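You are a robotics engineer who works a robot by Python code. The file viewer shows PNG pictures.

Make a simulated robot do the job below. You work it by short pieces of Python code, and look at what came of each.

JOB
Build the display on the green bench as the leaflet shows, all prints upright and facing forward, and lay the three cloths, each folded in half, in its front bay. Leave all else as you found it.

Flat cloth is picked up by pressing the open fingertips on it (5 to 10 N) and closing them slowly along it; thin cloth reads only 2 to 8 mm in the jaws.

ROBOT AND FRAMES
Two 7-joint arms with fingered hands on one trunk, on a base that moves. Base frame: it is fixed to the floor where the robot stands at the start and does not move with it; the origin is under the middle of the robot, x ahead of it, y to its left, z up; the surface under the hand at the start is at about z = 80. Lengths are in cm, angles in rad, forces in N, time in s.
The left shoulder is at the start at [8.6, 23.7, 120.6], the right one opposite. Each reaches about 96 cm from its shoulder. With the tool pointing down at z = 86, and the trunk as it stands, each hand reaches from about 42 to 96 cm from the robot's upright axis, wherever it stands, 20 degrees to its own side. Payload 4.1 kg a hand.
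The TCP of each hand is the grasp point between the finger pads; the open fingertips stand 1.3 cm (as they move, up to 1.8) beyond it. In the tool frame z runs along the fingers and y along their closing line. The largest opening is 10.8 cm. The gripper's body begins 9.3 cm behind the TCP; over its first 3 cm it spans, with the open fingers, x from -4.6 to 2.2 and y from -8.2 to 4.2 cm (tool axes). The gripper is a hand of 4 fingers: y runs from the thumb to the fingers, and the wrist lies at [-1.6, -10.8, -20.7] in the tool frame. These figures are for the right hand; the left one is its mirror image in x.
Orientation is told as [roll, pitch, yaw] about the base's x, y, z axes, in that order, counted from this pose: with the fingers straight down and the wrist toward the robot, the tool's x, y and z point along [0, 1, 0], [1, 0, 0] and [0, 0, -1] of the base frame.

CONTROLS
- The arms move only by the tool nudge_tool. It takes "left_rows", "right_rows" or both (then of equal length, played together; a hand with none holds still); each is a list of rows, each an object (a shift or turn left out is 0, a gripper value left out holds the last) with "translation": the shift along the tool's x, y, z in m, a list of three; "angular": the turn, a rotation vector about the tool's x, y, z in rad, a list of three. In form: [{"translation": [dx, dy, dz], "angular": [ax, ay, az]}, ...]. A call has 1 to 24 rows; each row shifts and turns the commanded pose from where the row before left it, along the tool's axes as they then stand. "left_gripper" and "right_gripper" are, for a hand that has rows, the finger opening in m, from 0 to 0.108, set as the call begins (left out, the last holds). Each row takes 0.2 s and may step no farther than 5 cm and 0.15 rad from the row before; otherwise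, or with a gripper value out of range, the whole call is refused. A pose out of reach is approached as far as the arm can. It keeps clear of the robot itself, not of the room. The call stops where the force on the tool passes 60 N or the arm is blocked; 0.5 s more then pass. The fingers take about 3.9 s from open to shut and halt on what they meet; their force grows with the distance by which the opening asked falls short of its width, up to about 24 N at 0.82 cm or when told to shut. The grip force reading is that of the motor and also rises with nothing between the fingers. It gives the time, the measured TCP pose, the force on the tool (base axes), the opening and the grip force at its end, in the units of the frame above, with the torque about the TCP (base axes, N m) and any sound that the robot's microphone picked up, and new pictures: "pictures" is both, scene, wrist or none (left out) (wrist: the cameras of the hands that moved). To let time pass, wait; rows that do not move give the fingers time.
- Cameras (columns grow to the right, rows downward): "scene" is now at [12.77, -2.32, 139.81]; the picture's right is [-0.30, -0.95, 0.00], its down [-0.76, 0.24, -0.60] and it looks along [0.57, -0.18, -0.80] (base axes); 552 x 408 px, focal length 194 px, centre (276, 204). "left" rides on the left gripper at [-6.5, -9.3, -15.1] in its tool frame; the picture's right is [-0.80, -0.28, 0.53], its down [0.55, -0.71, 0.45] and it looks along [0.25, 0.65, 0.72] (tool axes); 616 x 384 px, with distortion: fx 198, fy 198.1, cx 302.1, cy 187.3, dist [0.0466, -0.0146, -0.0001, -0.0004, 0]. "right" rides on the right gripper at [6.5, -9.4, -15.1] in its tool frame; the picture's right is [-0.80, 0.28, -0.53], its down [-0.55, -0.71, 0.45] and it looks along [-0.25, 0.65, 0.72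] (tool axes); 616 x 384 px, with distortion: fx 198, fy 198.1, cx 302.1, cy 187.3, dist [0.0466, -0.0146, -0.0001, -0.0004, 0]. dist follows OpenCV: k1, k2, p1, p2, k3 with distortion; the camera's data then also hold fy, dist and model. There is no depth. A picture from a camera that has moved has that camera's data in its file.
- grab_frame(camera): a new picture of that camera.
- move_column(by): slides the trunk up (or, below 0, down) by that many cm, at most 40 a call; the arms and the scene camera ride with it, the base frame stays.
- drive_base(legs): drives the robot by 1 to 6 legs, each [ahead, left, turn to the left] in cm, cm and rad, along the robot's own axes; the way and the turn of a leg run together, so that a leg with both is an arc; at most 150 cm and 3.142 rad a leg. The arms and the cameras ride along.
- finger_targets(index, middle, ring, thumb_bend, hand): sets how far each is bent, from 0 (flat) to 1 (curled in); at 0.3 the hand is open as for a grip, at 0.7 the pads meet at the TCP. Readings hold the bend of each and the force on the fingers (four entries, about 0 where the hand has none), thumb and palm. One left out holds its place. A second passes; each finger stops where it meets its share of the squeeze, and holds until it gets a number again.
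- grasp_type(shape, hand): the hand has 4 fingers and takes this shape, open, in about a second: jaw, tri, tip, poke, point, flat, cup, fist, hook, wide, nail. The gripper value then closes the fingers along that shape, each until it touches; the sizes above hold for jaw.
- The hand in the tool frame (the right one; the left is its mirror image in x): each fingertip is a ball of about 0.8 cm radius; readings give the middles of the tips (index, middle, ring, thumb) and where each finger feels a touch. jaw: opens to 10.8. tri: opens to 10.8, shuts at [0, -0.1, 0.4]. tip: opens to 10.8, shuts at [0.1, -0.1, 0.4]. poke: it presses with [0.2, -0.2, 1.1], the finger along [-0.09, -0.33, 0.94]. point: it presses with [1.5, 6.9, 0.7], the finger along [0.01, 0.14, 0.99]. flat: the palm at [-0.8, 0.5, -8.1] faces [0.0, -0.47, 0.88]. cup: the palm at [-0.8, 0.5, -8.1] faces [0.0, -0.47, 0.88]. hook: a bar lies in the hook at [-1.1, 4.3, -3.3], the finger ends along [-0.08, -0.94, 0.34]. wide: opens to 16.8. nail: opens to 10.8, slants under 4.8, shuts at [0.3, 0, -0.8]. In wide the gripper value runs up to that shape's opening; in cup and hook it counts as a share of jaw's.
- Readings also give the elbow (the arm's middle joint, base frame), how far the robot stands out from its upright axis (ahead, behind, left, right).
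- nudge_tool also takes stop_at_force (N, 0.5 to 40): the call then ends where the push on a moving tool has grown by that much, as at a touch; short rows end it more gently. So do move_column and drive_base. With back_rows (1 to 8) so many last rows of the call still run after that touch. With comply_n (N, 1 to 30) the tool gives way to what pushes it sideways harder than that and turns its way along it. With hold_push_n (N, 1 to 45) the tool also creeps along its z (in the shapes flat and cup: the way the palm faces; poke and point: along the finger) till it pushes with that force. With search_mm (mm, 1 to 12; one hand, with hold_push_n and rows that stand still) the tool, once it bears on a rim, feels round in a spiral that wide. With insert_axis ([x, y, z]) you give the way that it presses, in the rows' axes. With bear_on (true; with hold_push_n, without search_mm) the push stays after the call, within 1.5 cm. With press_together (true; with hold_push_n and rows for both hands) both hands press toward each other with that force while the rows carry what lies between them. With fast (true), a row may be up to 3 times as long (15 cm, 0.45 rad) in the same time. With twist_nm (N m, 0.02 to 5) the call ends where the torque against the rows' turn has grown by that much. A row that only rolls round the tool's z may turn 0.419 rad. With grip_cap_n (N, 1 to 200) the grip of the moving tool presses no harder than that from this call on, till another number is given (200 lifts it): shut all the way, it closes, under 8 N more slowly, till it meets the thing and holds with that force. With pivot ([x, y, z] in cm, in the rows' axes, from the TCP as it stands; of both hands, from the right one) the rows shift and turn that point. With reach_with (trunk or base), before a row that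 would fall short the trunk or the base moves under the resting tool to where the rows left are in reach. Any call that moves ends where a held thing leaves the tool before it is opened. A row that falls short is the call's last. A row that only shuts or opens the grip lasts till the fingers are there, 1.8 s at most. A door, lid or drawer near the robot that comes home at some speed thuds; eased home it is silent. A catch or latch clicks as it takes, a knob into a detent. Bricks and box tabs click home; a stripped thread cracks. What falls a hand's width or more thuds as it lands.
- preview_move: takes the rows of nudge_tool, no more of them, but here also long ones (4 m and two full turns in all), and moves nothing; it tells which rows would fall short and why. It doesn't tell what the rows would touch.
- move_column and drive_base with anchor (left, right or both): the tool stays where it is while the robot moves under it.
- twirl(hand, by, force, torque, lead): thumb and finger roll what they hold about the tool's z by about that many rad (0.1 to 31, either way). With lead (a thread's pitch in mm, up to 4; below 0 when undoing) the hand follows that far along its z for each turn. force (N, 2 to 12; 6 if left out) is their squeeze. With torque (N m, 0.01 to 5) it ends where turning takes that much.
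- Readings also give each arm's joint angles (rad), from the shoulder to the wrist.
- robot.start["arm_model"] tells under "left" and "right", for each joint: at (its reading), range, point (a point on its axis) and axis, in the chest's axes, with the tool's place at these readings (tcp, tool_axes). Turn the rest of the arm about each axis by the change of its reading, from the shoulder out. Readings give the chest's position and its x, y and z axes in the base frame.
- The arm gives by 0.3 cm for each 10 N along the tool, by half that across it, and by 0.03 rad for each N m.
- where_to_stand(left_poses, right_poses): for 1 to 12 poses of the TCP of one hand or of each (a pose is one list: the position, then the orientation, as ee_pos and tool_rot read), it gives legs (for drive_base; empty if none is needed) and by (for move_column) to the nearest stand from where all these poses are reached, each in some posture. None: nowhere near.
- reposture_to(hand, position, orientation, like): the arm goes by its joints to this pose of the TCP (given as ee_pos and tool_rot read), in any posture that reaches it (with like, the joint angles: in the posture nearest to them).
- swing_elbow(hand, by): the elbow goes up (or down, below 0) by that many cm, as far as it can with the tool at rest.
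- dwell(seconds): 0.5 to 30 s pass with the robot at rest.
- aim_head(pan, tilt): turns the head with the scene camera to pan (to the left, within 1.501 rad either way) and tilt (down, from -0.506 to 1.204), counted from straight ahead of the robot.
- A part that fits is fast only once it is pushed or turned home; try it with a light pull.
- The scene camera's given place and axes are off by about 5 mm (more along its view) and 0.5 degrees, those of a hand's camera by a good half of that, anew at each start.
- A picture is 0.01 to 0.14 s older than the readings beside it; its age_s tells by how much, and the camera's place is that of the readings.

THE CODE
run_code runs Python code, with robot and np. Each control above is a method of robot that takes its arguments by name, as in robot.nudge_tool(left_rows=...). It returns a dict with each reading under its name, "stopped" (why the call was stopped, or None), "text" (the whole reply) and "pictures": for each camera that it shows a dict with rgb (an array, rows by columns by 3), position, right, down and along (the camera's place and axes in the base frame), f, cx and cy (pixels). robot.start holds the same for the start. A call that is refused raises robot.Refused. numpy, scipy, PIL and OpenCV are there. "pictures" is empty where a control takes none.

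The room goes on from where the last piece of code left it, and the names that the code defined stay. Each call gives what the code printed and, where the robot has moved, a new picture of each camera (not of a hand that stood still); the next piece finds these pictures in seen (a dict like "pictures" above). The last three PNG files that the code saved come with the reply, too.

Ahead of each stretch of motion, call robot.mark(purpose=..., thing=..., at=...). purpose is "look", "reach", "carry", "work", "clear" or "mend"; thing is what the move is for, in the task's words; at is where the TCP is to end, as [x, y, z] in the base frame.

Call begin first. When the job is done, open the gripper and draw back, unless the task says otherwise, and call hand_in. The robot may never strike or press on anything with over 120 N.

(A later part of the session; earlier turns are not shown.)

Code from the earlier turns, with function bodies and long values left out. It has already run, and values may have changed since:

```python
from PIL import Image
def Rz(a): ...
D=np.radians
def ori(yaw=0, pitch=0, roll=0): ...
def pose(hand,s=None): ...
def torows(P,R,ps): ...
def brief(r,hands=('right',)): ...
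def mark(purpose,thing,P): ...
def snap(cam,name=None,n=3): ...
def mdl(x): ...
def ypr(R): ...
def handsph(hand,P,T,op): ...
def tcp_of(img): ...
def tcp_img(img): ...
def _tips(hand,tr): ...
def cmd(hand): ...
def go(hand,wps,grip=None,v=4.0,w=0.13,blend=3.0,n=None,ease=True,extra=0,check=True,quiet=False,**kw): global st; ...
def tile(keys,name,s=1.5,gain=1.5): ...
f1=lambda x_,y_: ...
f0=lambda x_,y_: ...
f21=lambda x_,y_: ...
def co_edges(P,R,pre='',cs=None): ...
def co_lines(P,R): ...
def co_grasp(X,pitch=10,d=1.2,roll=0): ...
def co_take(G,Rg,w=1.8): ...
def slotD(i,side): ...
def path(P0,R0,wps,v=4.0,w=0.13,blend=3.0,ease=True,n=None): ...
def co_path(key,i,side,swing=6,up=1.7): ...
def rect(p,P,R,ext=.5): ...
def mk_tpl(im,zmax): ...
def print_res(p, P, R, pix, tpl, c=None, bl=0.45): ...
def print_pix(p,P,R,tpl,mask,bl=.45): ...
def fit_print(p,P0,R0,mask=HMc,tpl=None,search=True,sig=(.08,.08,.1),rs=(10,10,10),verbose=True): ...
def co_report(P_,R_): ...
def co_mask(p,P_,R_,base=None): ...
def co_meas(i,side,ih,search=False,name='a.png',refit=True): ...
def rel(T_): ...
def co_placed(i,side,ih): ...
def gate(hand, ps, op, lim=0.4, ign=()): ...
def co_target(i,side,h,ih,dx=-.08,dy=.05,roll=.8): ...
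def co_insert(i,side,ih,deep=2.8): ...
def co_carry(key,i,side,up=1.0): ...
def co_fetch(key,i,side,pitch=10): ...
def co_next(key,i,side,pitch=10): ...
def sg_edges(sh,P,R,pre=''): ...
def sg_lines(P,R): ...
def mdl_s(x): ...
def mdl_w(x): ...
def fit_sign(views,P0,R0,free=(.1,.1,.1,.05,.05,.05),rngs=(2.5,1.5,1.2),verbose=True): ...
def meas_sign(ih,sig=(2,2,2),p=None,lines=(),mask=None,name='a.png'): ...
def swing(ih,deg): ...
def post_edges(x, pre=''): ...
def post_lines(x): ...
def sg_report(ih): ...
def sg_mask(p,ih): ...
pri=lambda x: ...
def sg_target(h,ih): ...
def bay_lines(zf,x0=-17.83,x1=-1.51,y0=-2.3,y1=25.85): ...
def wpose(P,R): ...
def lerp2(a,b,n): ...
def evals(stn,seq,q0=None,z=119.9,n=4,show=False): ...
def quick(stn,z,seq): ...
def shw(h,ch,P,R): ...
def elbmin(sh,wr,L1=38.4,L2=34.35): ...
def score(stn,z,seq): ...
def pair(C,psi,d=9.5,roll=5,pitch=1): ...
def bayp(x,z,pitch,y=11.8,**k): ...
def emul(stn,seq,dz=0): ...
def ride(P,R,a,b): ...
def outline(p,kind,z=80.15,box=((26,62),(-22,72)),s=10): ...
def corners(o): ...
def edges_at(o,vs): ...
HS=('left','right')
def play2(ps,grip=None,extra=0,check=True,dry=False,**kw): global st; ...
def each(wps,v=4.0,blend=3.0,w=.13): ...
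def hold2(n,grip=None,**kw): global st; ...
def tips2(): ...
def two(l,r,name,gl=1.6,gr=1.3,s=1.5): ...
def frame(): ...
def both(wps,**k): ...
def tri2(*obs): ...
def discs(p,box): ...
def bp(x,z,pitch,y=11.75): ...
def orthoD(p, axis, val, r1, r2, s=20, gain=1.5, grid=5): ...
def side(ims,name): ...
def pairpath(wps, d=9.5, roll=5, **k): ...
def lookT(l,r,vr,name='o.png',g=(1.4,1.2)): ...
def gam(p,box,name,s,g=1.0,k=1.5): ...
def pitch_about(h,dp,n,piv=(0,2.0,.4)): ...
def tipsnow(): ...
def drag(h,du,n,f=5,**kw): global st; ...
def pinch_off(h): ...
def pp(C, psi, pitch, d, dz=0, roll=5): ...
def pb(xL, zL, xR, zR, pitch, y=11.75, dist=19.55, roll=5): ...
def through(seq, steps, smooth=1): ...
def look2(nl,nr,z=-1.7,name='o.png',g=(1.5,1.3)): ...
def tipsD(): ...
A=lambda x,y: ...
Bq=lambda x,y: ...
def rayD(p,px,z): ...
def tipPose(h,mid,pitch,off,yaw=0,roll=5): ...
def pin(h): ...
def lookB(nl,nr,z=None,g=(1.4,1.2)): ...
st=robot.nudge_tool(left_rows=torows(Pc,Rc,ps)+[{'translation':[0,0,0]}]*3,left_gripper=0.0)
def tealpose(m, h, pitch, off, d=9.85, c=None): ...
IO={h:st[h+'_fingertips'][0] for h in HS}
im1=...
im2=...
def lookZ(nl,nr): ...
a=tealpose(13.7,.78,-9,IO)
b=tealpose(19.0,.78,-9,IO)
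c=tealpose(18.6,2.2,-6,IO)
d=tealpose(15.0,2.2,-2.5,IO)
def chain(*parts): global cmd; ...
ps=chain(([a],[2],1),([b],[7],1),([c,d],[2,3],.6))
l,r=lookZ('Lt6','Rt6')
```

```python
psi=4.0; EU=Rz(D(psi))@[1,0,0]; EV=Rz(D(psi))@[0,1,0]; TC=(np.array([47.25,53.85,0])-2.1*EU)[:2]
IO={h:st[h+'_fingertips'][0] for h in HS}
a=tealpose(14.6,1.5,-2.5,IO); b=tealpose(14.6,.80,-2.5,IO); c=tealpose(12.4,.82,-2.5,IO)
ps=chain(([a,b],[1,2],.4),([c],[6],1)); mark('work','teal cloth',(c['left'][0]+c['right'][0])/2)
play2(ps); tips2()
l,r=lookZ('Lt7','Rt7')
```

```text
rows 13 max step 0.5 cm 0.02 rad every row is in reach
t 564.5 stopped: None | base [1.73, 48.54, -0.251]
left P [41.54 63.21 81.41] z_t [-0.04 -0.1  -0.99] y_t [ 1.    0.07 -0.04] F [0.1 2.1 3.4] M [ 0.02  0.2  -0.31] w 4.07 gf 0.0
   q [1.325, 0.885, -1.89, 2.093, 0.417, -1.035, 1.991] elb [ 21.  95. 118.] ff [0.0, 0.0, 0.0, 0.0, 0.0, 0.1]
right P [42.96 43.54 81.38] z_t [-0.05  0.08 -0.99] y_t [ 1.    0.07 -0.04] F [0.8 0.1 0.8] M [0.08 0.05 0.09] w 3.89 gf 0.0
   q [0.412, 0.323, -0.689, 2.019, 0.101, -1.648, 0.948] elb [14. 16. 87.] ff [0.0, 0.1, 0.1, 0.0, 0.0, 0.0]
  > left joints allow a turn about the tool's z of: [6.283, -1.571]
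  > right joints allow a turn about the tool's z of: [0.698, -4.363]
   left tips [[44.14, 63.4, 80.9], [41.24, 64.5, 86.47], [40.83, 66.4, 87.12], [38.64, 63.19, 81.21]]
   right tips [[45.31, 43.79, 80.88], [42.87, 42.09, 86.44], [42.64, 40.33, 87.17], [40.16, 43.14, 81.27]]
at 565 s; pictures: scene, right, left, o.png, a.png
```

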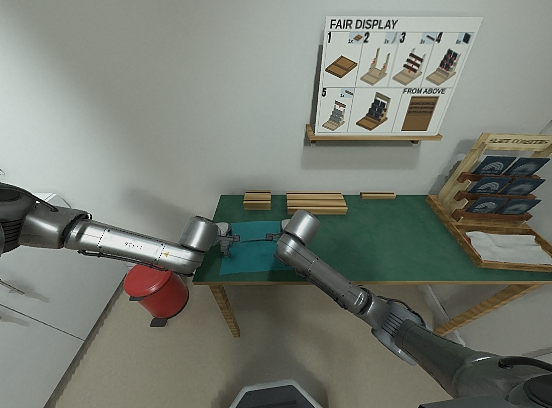

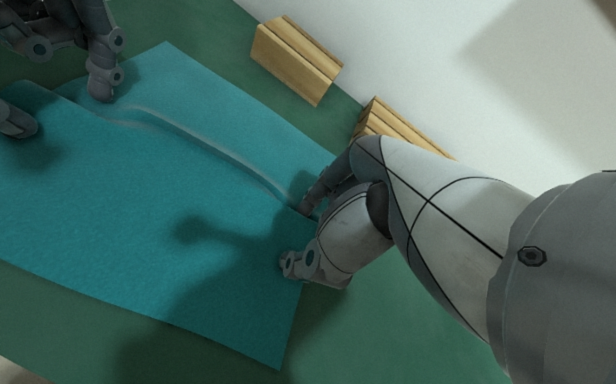

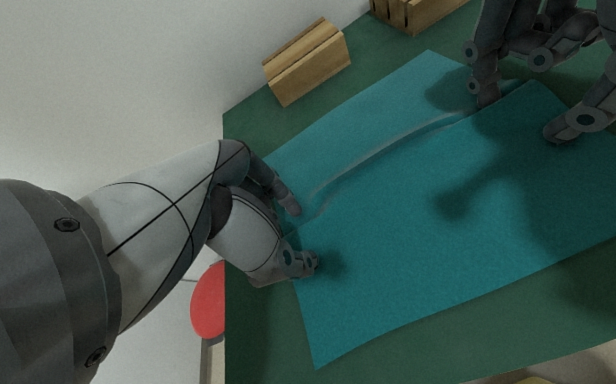

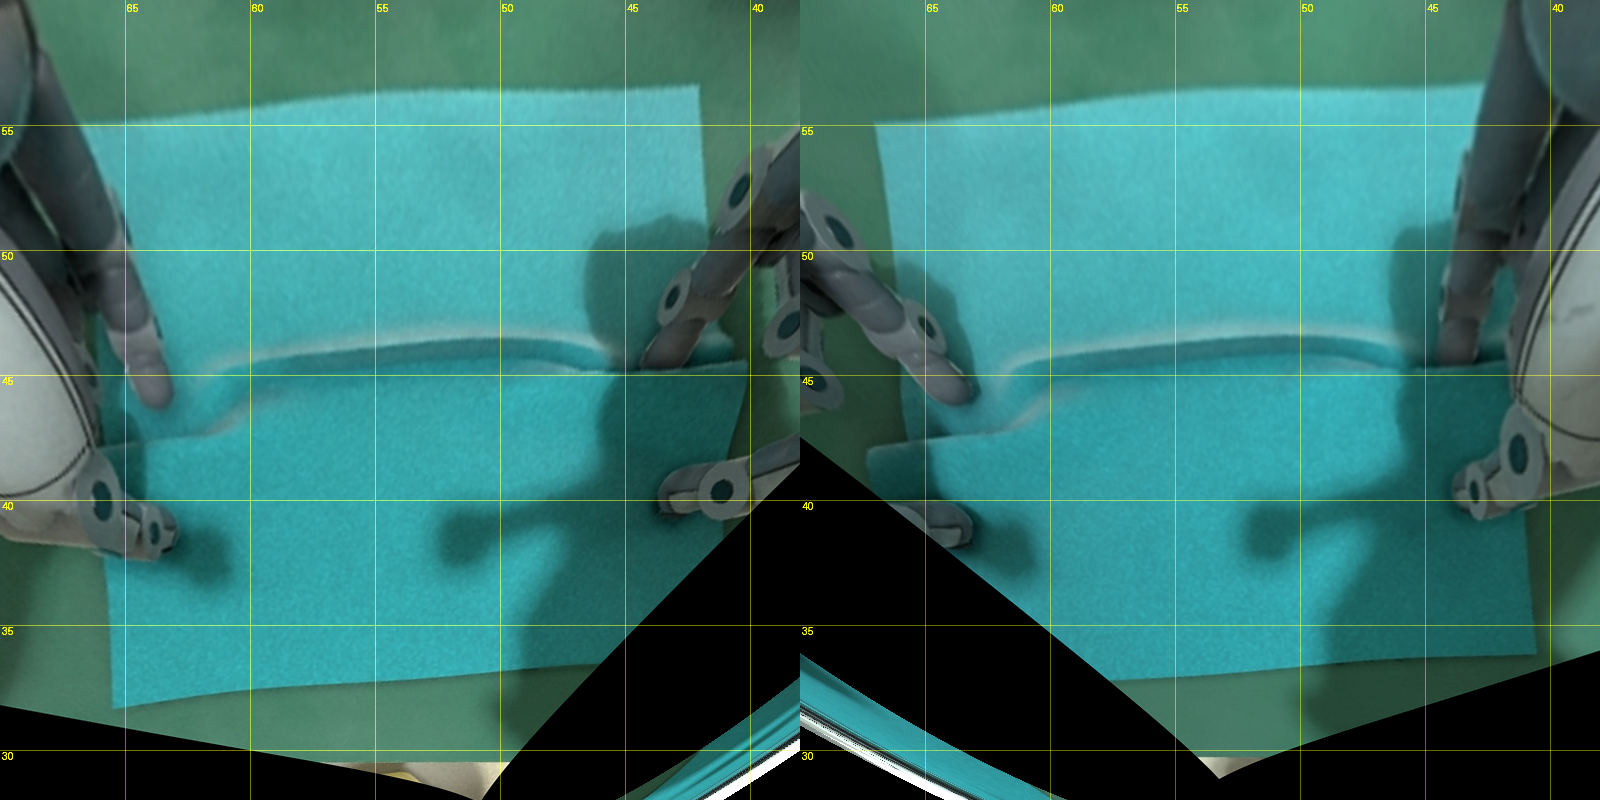

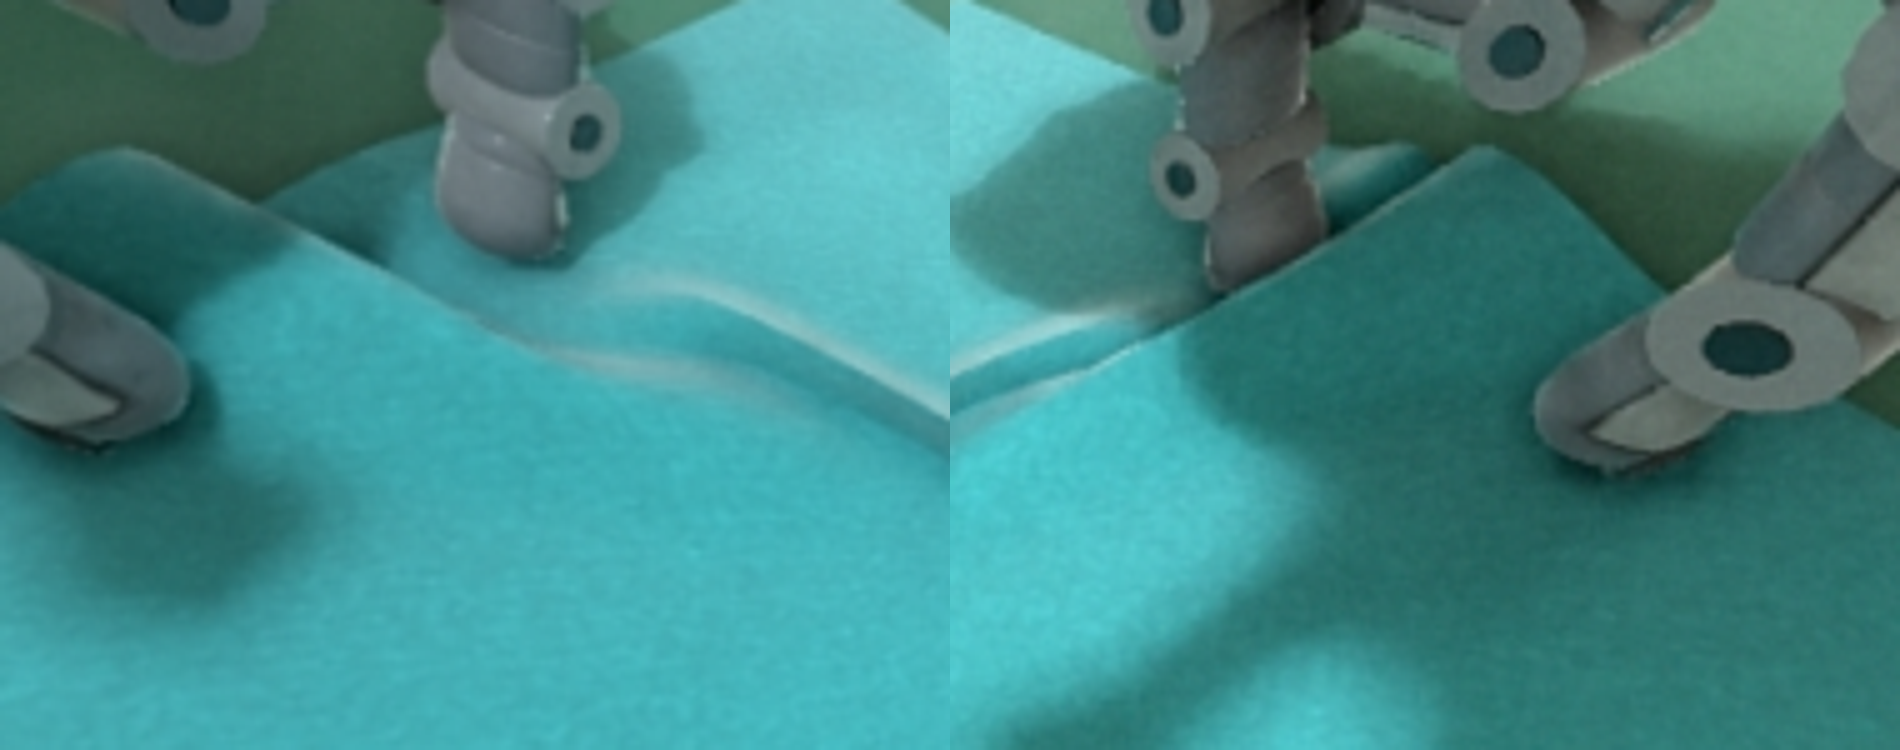

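```python
def tp(h,u,v,hh,pitch,off):
    R=ori(psi,pitch,-5 if h=='left' else 5); return np.array([u,v,80+hh])-R@np.array(off),R
MIDo={'left':(0.0,-0.05,.36),'right':(-0.03,-0.05,.33)}
wl=[tp('left',42.2,63.4,2.3,-2,MIDo['left']),tp('left',43.35,63.45,2.4,-1,MIDo['left'])]
wr=[tp('right',43.7,43.7,2.4,-2,MIDo['right']),tp('right',44.95,43.8,2.5,-1,MIDo['right'])]
ps={'left':path(*cmd('left'),wl,n=6,blend=.6),'right':path(*cmd('right'),wr,n=6,blend=.6)}
rows={h+'_rows':torows(*cmd(h),ps[h]) for h in HS}
mark('reach','teal cloth',np.array([44,53.6,81.4]))
st=robot.nudge_tool(**rows,left_gripper=0.019,right_gripper=0.021); brief(st,HS); tips2()
l,r=lookZ('Lt8','Rt8')
```

```text
t 566.1 stopped: None | base [1.74, 48.54, -0.251]
left P [43.38 63.45 82.74] z_t [-0.01 -0.09 -1.  ] y_t [ 1.    0.07 -0.02] F [-1.3 -0.8 -1. ] M [ 0.03 -0.28  0.  ] w 1.63 gf 0.1
   q [1.344, 0.89, -1.873, 2.07, 0.438, -1.023, 1.965] elb [ 21.  94. 119.] ff [0.1, 0.0, 0.1, 0.0, 0.0, 0.0]
right P [44.93 43.79 82.82] z_t [-0.03  0.09 -1.  ] y_t [ 1.    0.07 -0.02] F [0.4 1.1 0.2] M [ 0.12  0.03 -0.06] w 2.07 gf 0.1
   q [0.452, 0.321, -0.67, 1.995, 0.113, -1.641, 0.935] elb [15. 17. 88.] ff [0.0, 0.0, 0.1, 0.0, 0.0, 0.0]
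  > left joints allow a turn about the tool's z of: [6.283, -1.571]
  > right joints allow a turn about the tool's z of: [0.698, -4.363]
   left tips [[45.01, 63.4, 82.23], [42.97, 64.72, 87.79], [42.54, 66.61, 88.45], [41.57, 63.34, 82.42]]
   right tips [[46.56, 44.13, 82.45], [44.77, 42.49, 87.87], [44.48, 40.56, 88.59], [42.99, 43.5, 82.54]]
at 566 s; pictures: scene, right, left, o.png, a.png
```

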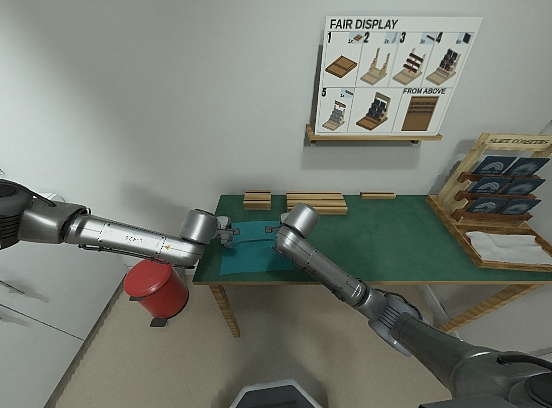

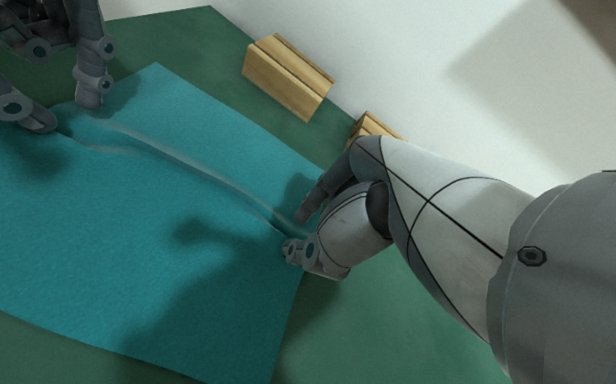

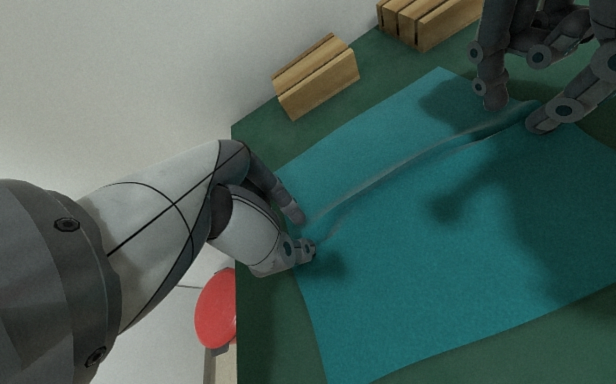

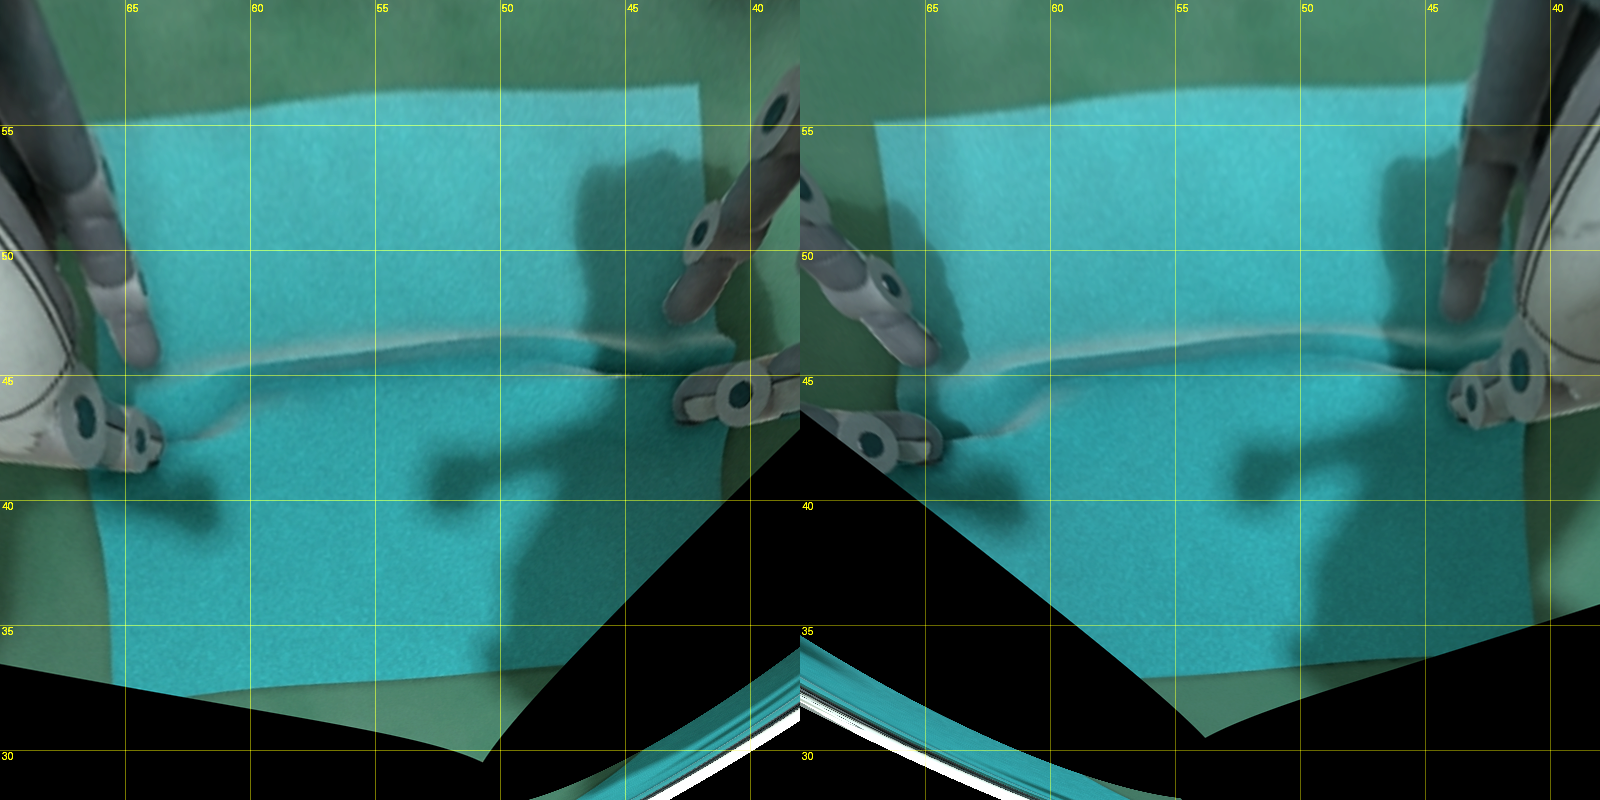

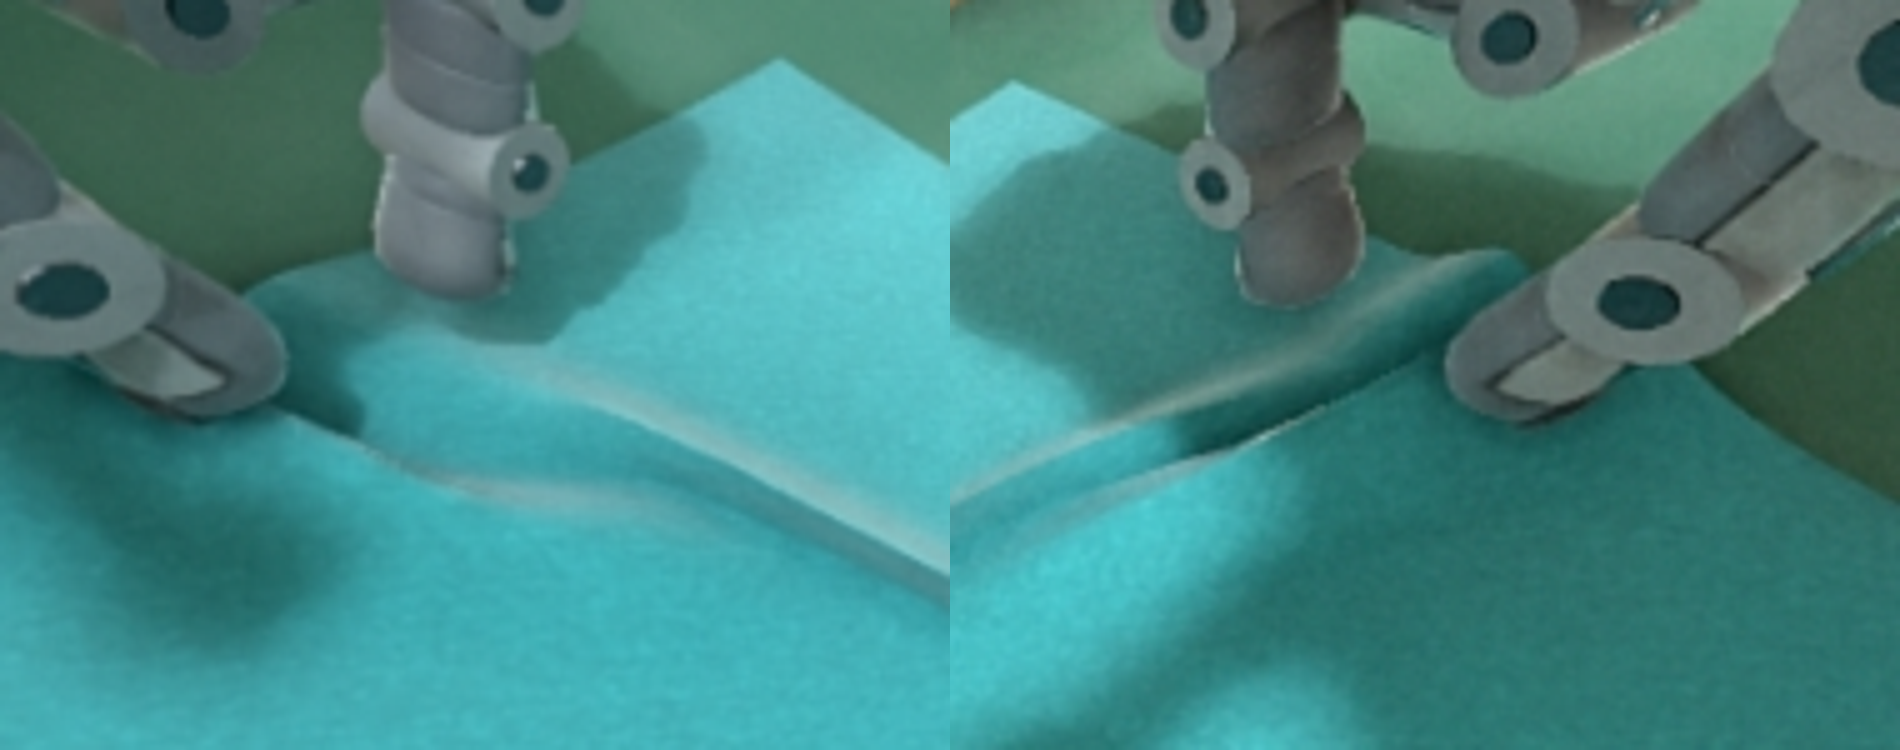

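```python
wl=[tp('left',43.6,63.45,1.7,0,MIDo['left']),tp('left',43.62,63.45,.86,0,MIDo['left'])]
wr=[tp('right',45.1,43.8,1.7,0,MIDo['right']),tp('right',45.12,43.8,.86,0,MIDo['right'])]
ps={h:[cmd(h)]*2+path(*cmd(h),w,n=5,blend=.3) for h,w in (('left',wl),('right',wr))}
rows={h+'_rows':torows(*cmd(h),ps[h]) for h in HS}
st=robot.nudge_tool(**rows,left_gripper=0.043,right_gripper=0.040); brief(st,HS); tips2()
for h in HS: print(h,'cmd',cmd(h)[0].round(2),'meas',pose(h)[0].round(2),st[h+'_fingertips'])
l,r=lookZ('Lt9','Rt9')
```

```text
t 568.4 stopped: None | base [1.74, 48.53, -0.251]
left P [43.66 63.35 81.35] z_t [ 0.01 -0.09 -1.  ] y_t [1.   0.07 0.  ] F [-1.  -0.9  2.6] M [ 0.16 -0.14  0.22] w 4.07 gf 0.1
   q [1.306, 0.873, -1.869, 2.039, 0.382, -1.021, 1.977] elb [ 21.  94. 117.] ff [0.0, 0.1, 0.1, 0.2, 0.0, 0.0]
right P [45.09 43.84 81.33] z_t [-0.01  0.08 -1.  ] y_t [ 1.    0.07 -0.  ] F [0.4 1.8 5.6] M [ 0.13  0.37 -0.02] w 4.0 gf 0.1
   q [0.431, 0.321, -0.688, 1.967, 0.077, -1.583, 0.941] elb [14. 17. 87.] ff [0.1, 0.0, 0.1, 0.0, 0.0, 0.0]
  > left joints allow a turn about the tool's z of: [6.283, -1.571]
  > right joints allow a turn about the tool's z of: [0.698, -4.363]
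   left tips [[46.55, 63.48, 80.88], [43.15, 64.63, 86.39], [42.71, 66.52, 87.04], [40.62, 63.35, 81.05]]
   right tips [[47.82, 44.13, 80.98], [44.83, 42.55, 86.38], [44.53, 40.62, 87.1], [42.28, 43.52, 80.98]]
left cmd [43.71 63.47 81.18] meas [43.66 63.35 81.35] [[-0.02, 2.89, 0.47], [0.84, -0.43, -5.14], [2.69, -0.74, -5.96], [0.23, -3.04, 0.28]]
right cmd [45.12 43.77 81.17] meas [45.09 43.84 81.33] [[0.06, 2.74, 0.35], [-0.84, -0.36, -5.14], [-2.68, -0.8, -6.01], [-0.15, -2.83, 0.34]]
at 568 s; pictures: scene, right, left, o.png, a.png
```

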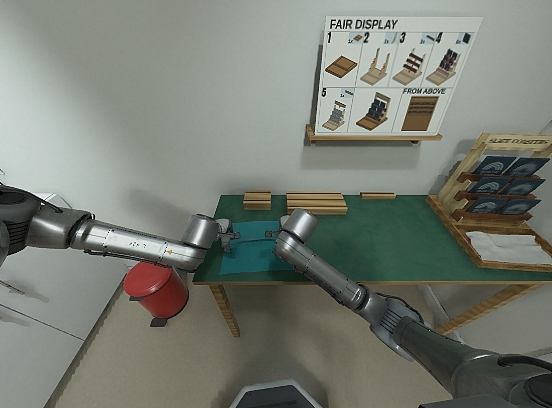

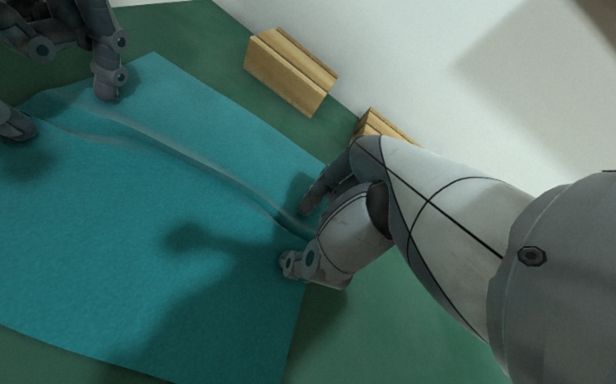

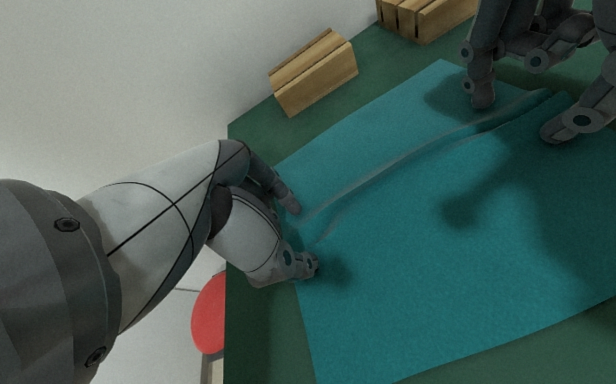

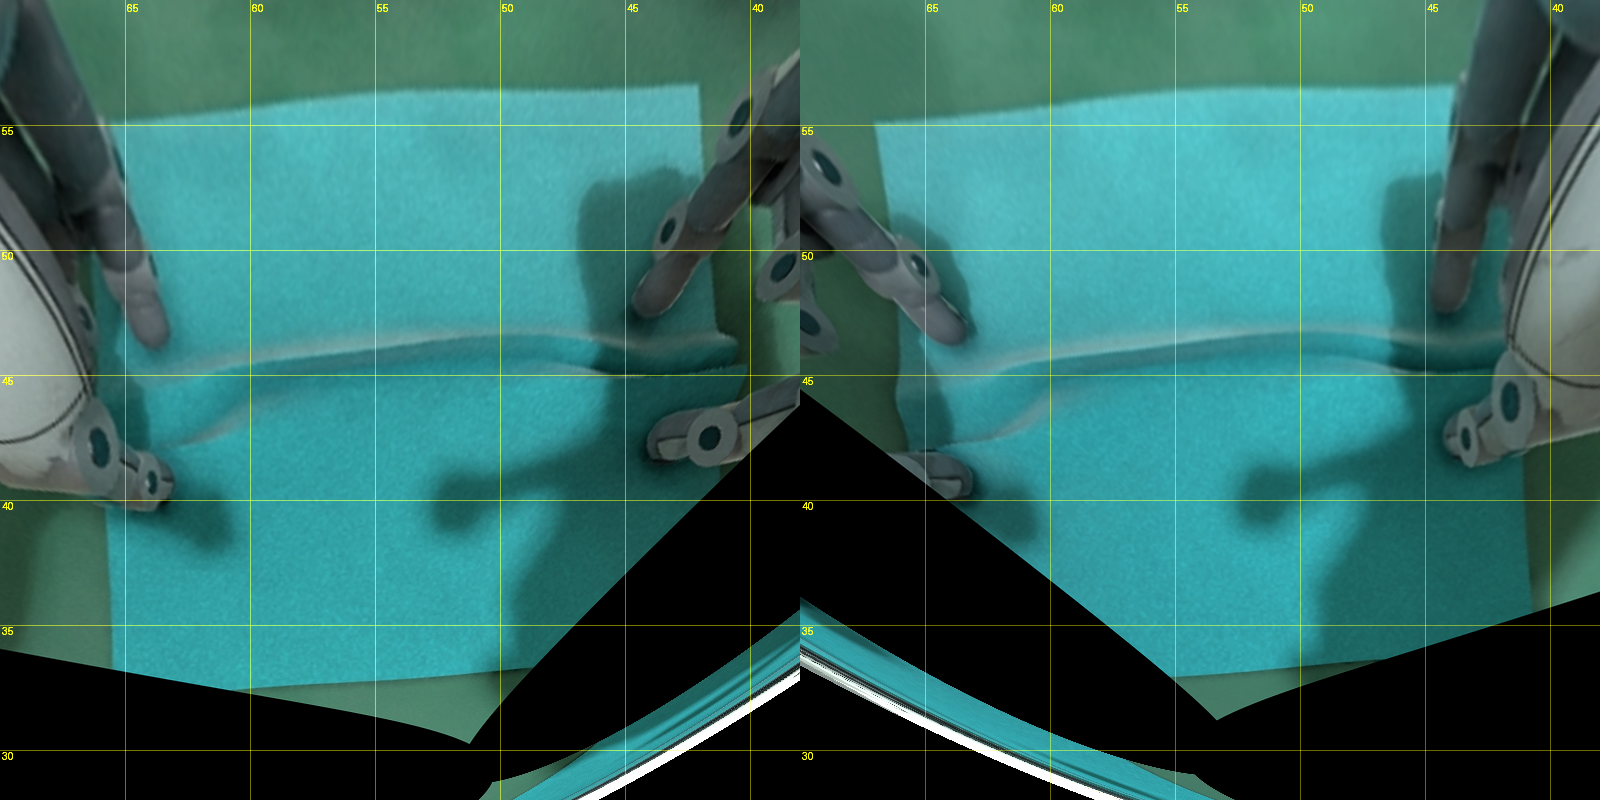

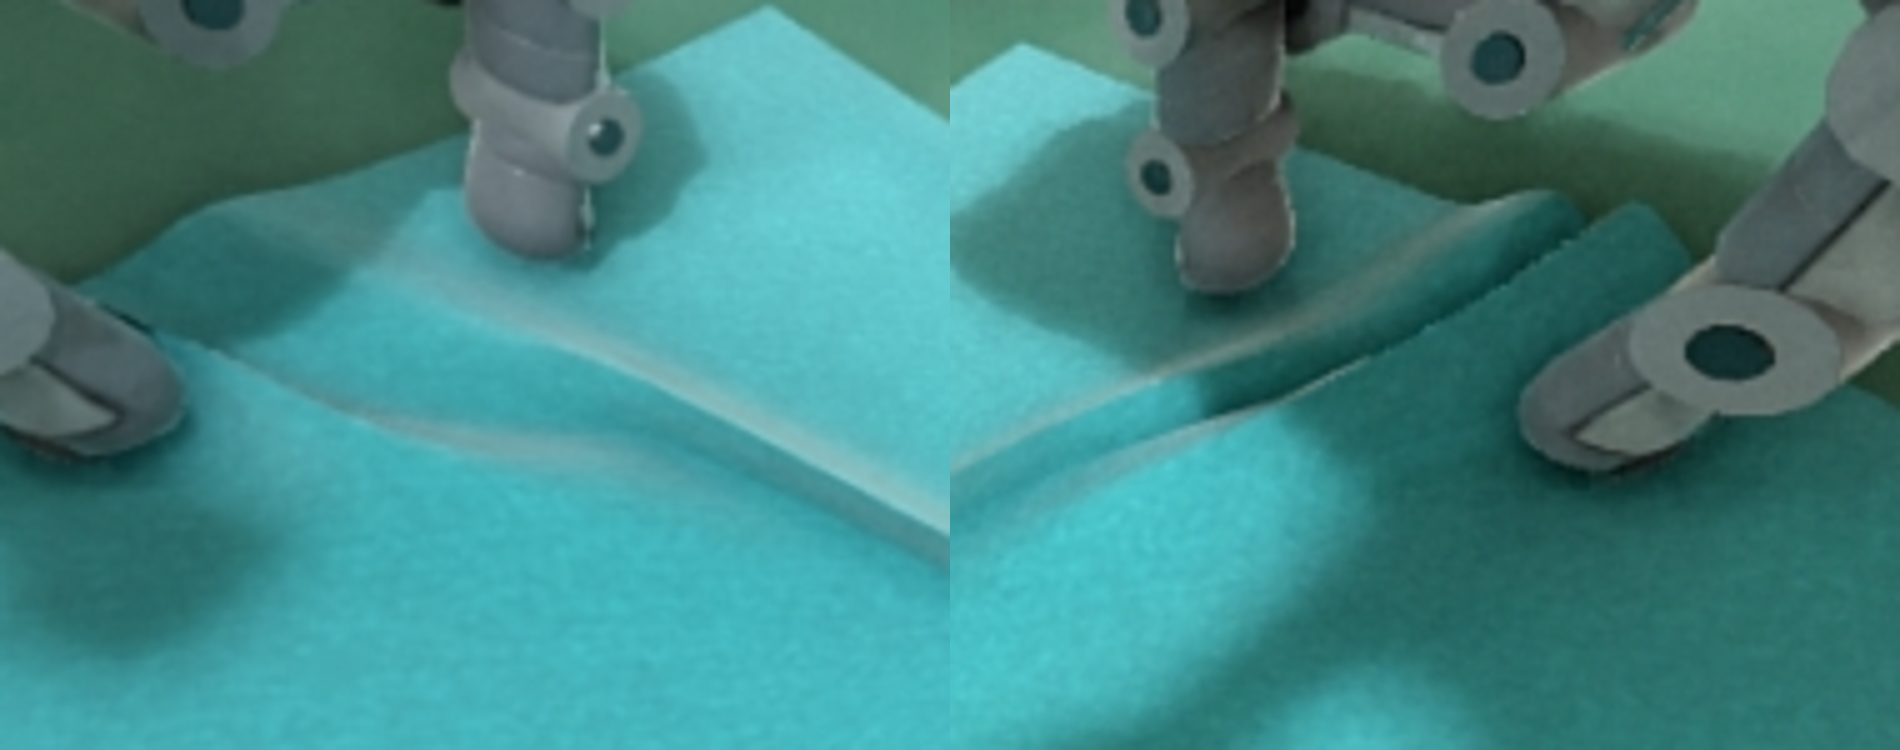

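```python
wl=[tp('left',43.62,63.45,.84,0.7,MIDo['left'])]; wr=[tp('right',45.12,43.8,.86,-0.8,MIDo['right'])]
ps={h:path(*cmd(h),w,n=1)*5 for h,w in (('left',wl),('right',wr))}
rows={h+'_rows':torows(*cmd(h),ps[h]) for h in HS}
mark('work','teal cloth',np.array([44.4,53.6,81.3]))
st=robot.nudge_tool(**rows,left_gripper=0.019,right_gripper=0.019); brief(st,HS); tips2()
for h in HS: print(h,'cmd',cmd(h)[0].round(2),'meas',pose(h)[0].round(2),st[h+'_fingertips'])
l,r=lookZ('Lt10','Rt10')
```

```text
t 569.9 stopped: None | base [1.74, 48.54, -0.251]
left P [43.65 63.4  81.29] z_t [ 0.02 -0.09 -1.  ] y_t [1.   0.07 0.01] F [-1.4  0.   0.2] M [-0.1  -0.08  0.08] w 1.44 gf 4.7
   q [1.297, 0.873, -1.869, 2.042, 0.36, -1.033, 1.984] elb [ 21.  94. 117.] ff [0.1, 0.0, 0.0, 0.0, 0.0, 0.0]
right P [45.18 43.83 81.21] z_t [-0.02  0.09 -1.  ] y_t [ 1.    0.07 -0.02] F [-1.5 -0.   2.5] M [ 0.16 -0.03  0.06] w 1.81 gf 5.5
   q [0.435, 0.319, -0.681, 1.962, 0.093, -1.59, 0.937] elb [14. 17. 87.] ff [0.0, 0.1, 0.1, 0.1, 0.0, 0.0]
  > left_mean force: [-2.05, 0.71, 1.66]
  > right_mean force: [0.71, 0.37, 3.21]
  > left joints allow a turn about the tool's z of: [6.283, -1.571]
  > right joints allow a turn about the tool's z of: [0.698, -4.363]
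   left tips [[44.15, 63.24, 81.21], [43.05, 64.75, 86.99], [42.56, 66.56, 87.57], [42.8, 63.19, 81.19]]
   right tips [[45.8, 44.09, 81.05], [44.97, 42.44, 86.79], [44.78, 40.53, 87.41], [44.22, 43.92, 81.19]]
left cmd [43.72 63.51 81.37] meas [43.65 63.4  81.29] [[-0.19, 0.49, 0.1], [0.89, -0.42, -5.81], [2.67, -0.78, -6.55], [-0.14, -0.86, 0.1]]
right cmd [45.28 43.82 81.3 ] meas [45.18 43.83 81.21] [[0.2, 0.64, 0.17], [-0.89, -0.4, -5.67], [-2.72, -0.73, -6.45], [0.15, -0.95, 0.05]]
at 570 s; pictures: scene, right, left, o.png, a.png
```

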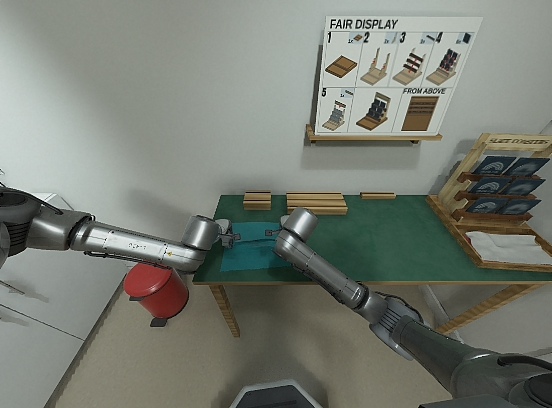

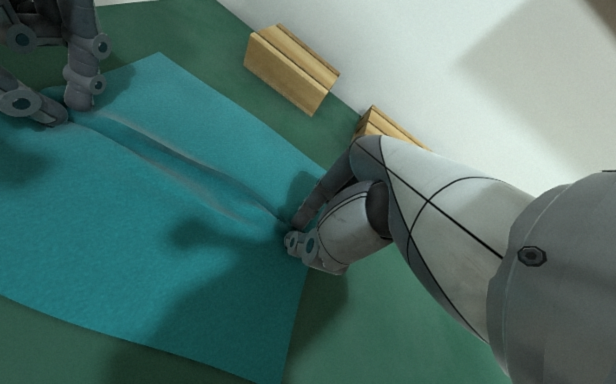

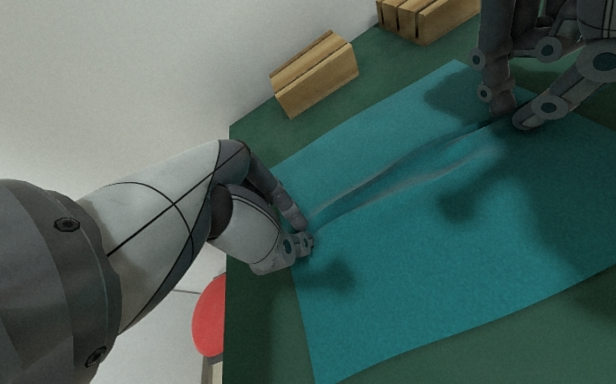

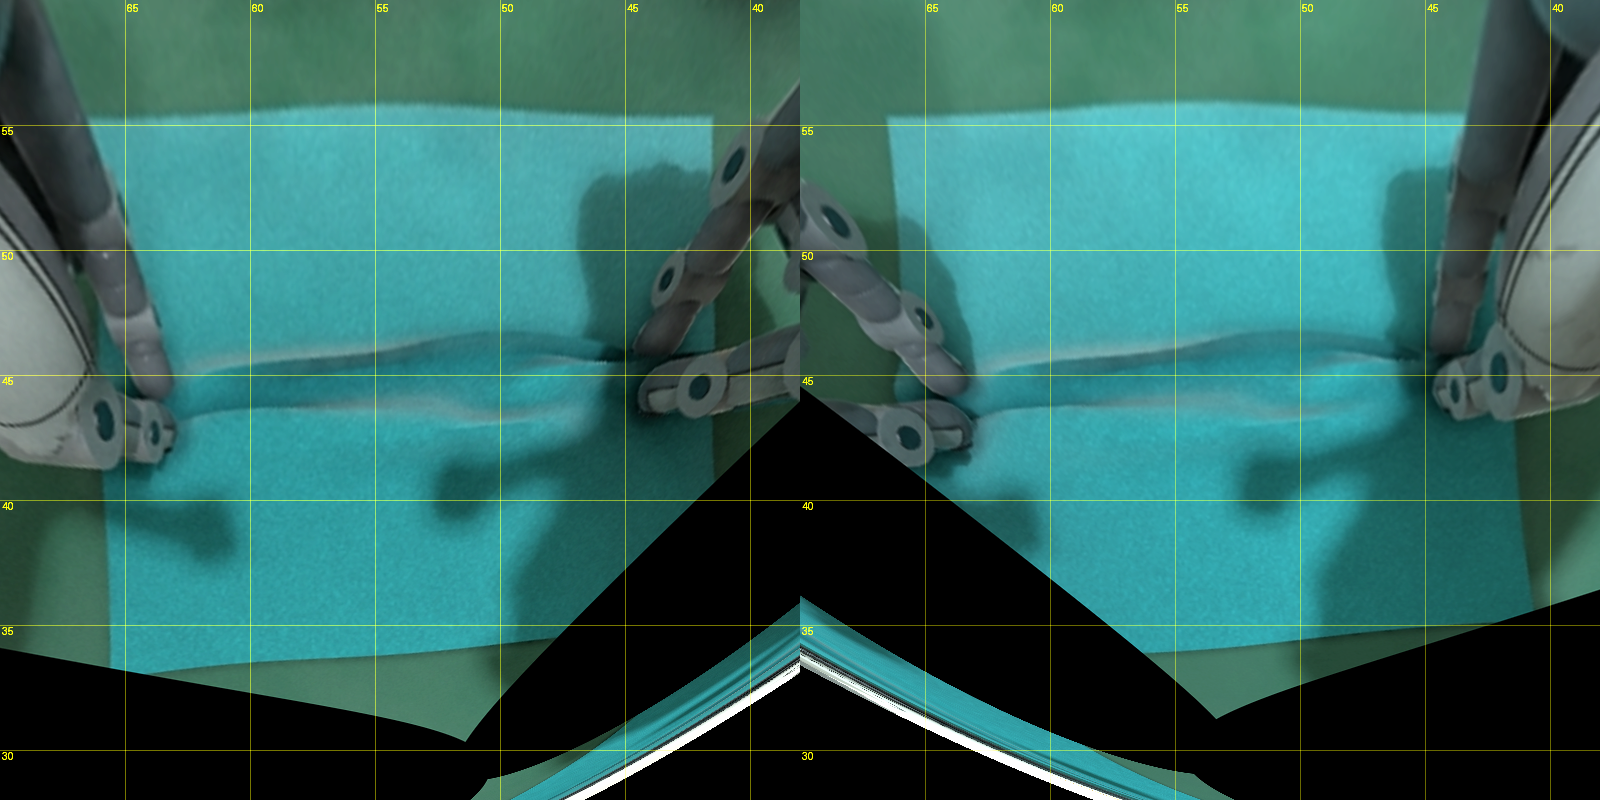

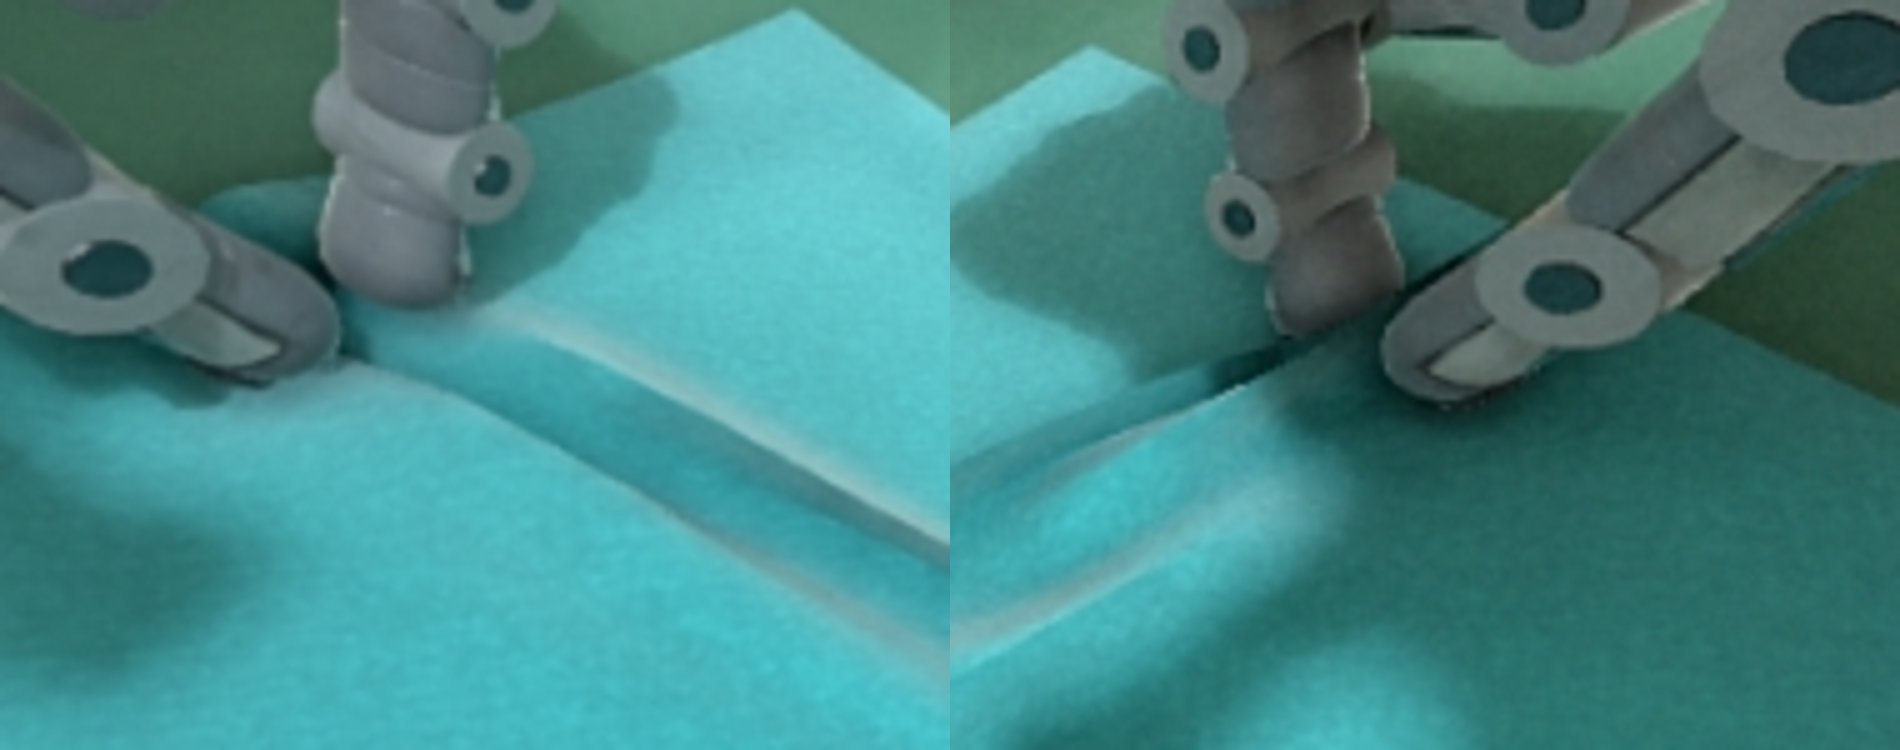

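```python
Pc,Rc=cmd('left'); wl=[(Pc+[0,0,1.3],Rc),tp('left',43.9,63.4,2.3,-3,MIDo['left'])]
pl=path(Pc,Rc,wl,n=6,blend=.4)
mark('mend','teal cloth',pl[-1][0])
st=robot.nudge_tool(left_rows=torows(Pc,Rc,pl[:3]),right_rows=[{'translation':[0,0,0]}]*3,right_gripper=0.0); brief(st,HS); tips2()
st=robot.nudge_tool(left_rows=torows(*cmd('left'),pl[3:])+[{'translation':[0,0,0]}]*2,left_gripper=0.038); brief(st,HS); tips2()
T_=np.array(st['right_fingertips']); print(np.linalg.norm(T_[0]-T_[3]))
l,r=lookZ('Lt11','Rt11')
```

```text
t 571.3 stopped: stopped in row 3 (left hand): the held thing left the tool; the commanded pose is now the measured one | base [1.74, 48.54, -0.251]
left P [43.7  63.44 82.58] z_t [ 0.01 -0.09 -1.  ] y_t [1.   0.07 0.  ] F [-0.4  0.7 -0.4] M [-0.12 -0.19 -0.21] w 2.0 gf 0.0
   q [1.335, 0.885, -1.88, 2.061, 0.4, -1.026, 1.983] elb [ 21.  94. 118.] ff [0.0, 0.1, 0.0, 0.0, 0.0, 0.1]
right P [45.19 43.84 81.21] z_t [-0.02  0.09 -1.  ] y_t [ 1.    0.07 -0.02] F [0.  0.  3.1] M [0.08 0.27 0.05] w 0.96 gf 15.7
   q [0.435, 0.319, -0.682, 1.96, 0.093, -1.588, 0.937] elb [14. 17. 87.] ff [0.1, 0.1, 0.0, 0.1, 0.0, 0.1]
  > left joints allow a turn about the tool's z of: [6.283, -1.571]
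  > right joints allow a turn about the tool's z of: [0.698, -4.363]
  > stopped in row 3 (left hand): the held thing left the tool; the commanded pose is now the measured one
   left tips [[45.27, 63.35, 82.21], [43.18, 64.78, 87.64], [42.72, 66.6, 88.26], [41.94, 63.35, 82.25]]
   right tips [[45.95, 44.09, 80.94], [45.03, 42.38, 87.3], [45.07, 40.5, 87.98], [44.23, 43.83, 80.99]]
t 573.9 stopped: None | base [1.74, 48.54, -0.251]
left P [43.92 63.41 82.69] z_t [-0.05 -0.09 -0.99] y_t [ 1.    0.07 -0.05] F [-1.7 -0.2 -0.3] M [ 0.21 -0.44  0.  ] w 3.92 gf 0.1
   q [1.368, 0.878, -1.878, 2.042, 0.504, -0.993, 1.937] elb [ 22.  94. 120.] ff [0.0, 0.0, 0.0, 0.1, 0.0, 0.0]
right P [45.18 43.83 81.23] z_t [-0.02  0.09 -1.  ] y_t [ 1.    0.07 -0.02] F [-0.2  0.   3.2] M [0.08 0.27 0.06] w 0.89 gf 14.3
   q [0.435, 0.319, -0.682, 1.96, 0.093, -1.59, 0.937] elb [14. 17. 87.] ff [0.1, 0.1, 0.0, 0.1, 0.0, 0.0]
  > left_mean force: [-1.71, 0.46, -0.37]
  > right_mean force: [-0.17, 0.13, 3.16]
  > left joints allow a turn about the tool's z of: [6.283, -1.571]
   left tips [[46.49, 63.43, 82.24], [43.69, 64.75, 87.77], [43.27, 66.57, 88.42], [41.24, 63.41, 82.56]]
   right tips [[45.84, 44.25, 80.9], [45.08, 42.33, 87.46], [45.03, 40.57, 88.11], [44.23, 43.83, 81.01]]
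1.6708381130438699
at 579 s; pictures: scene, left, o.png, a.png
```

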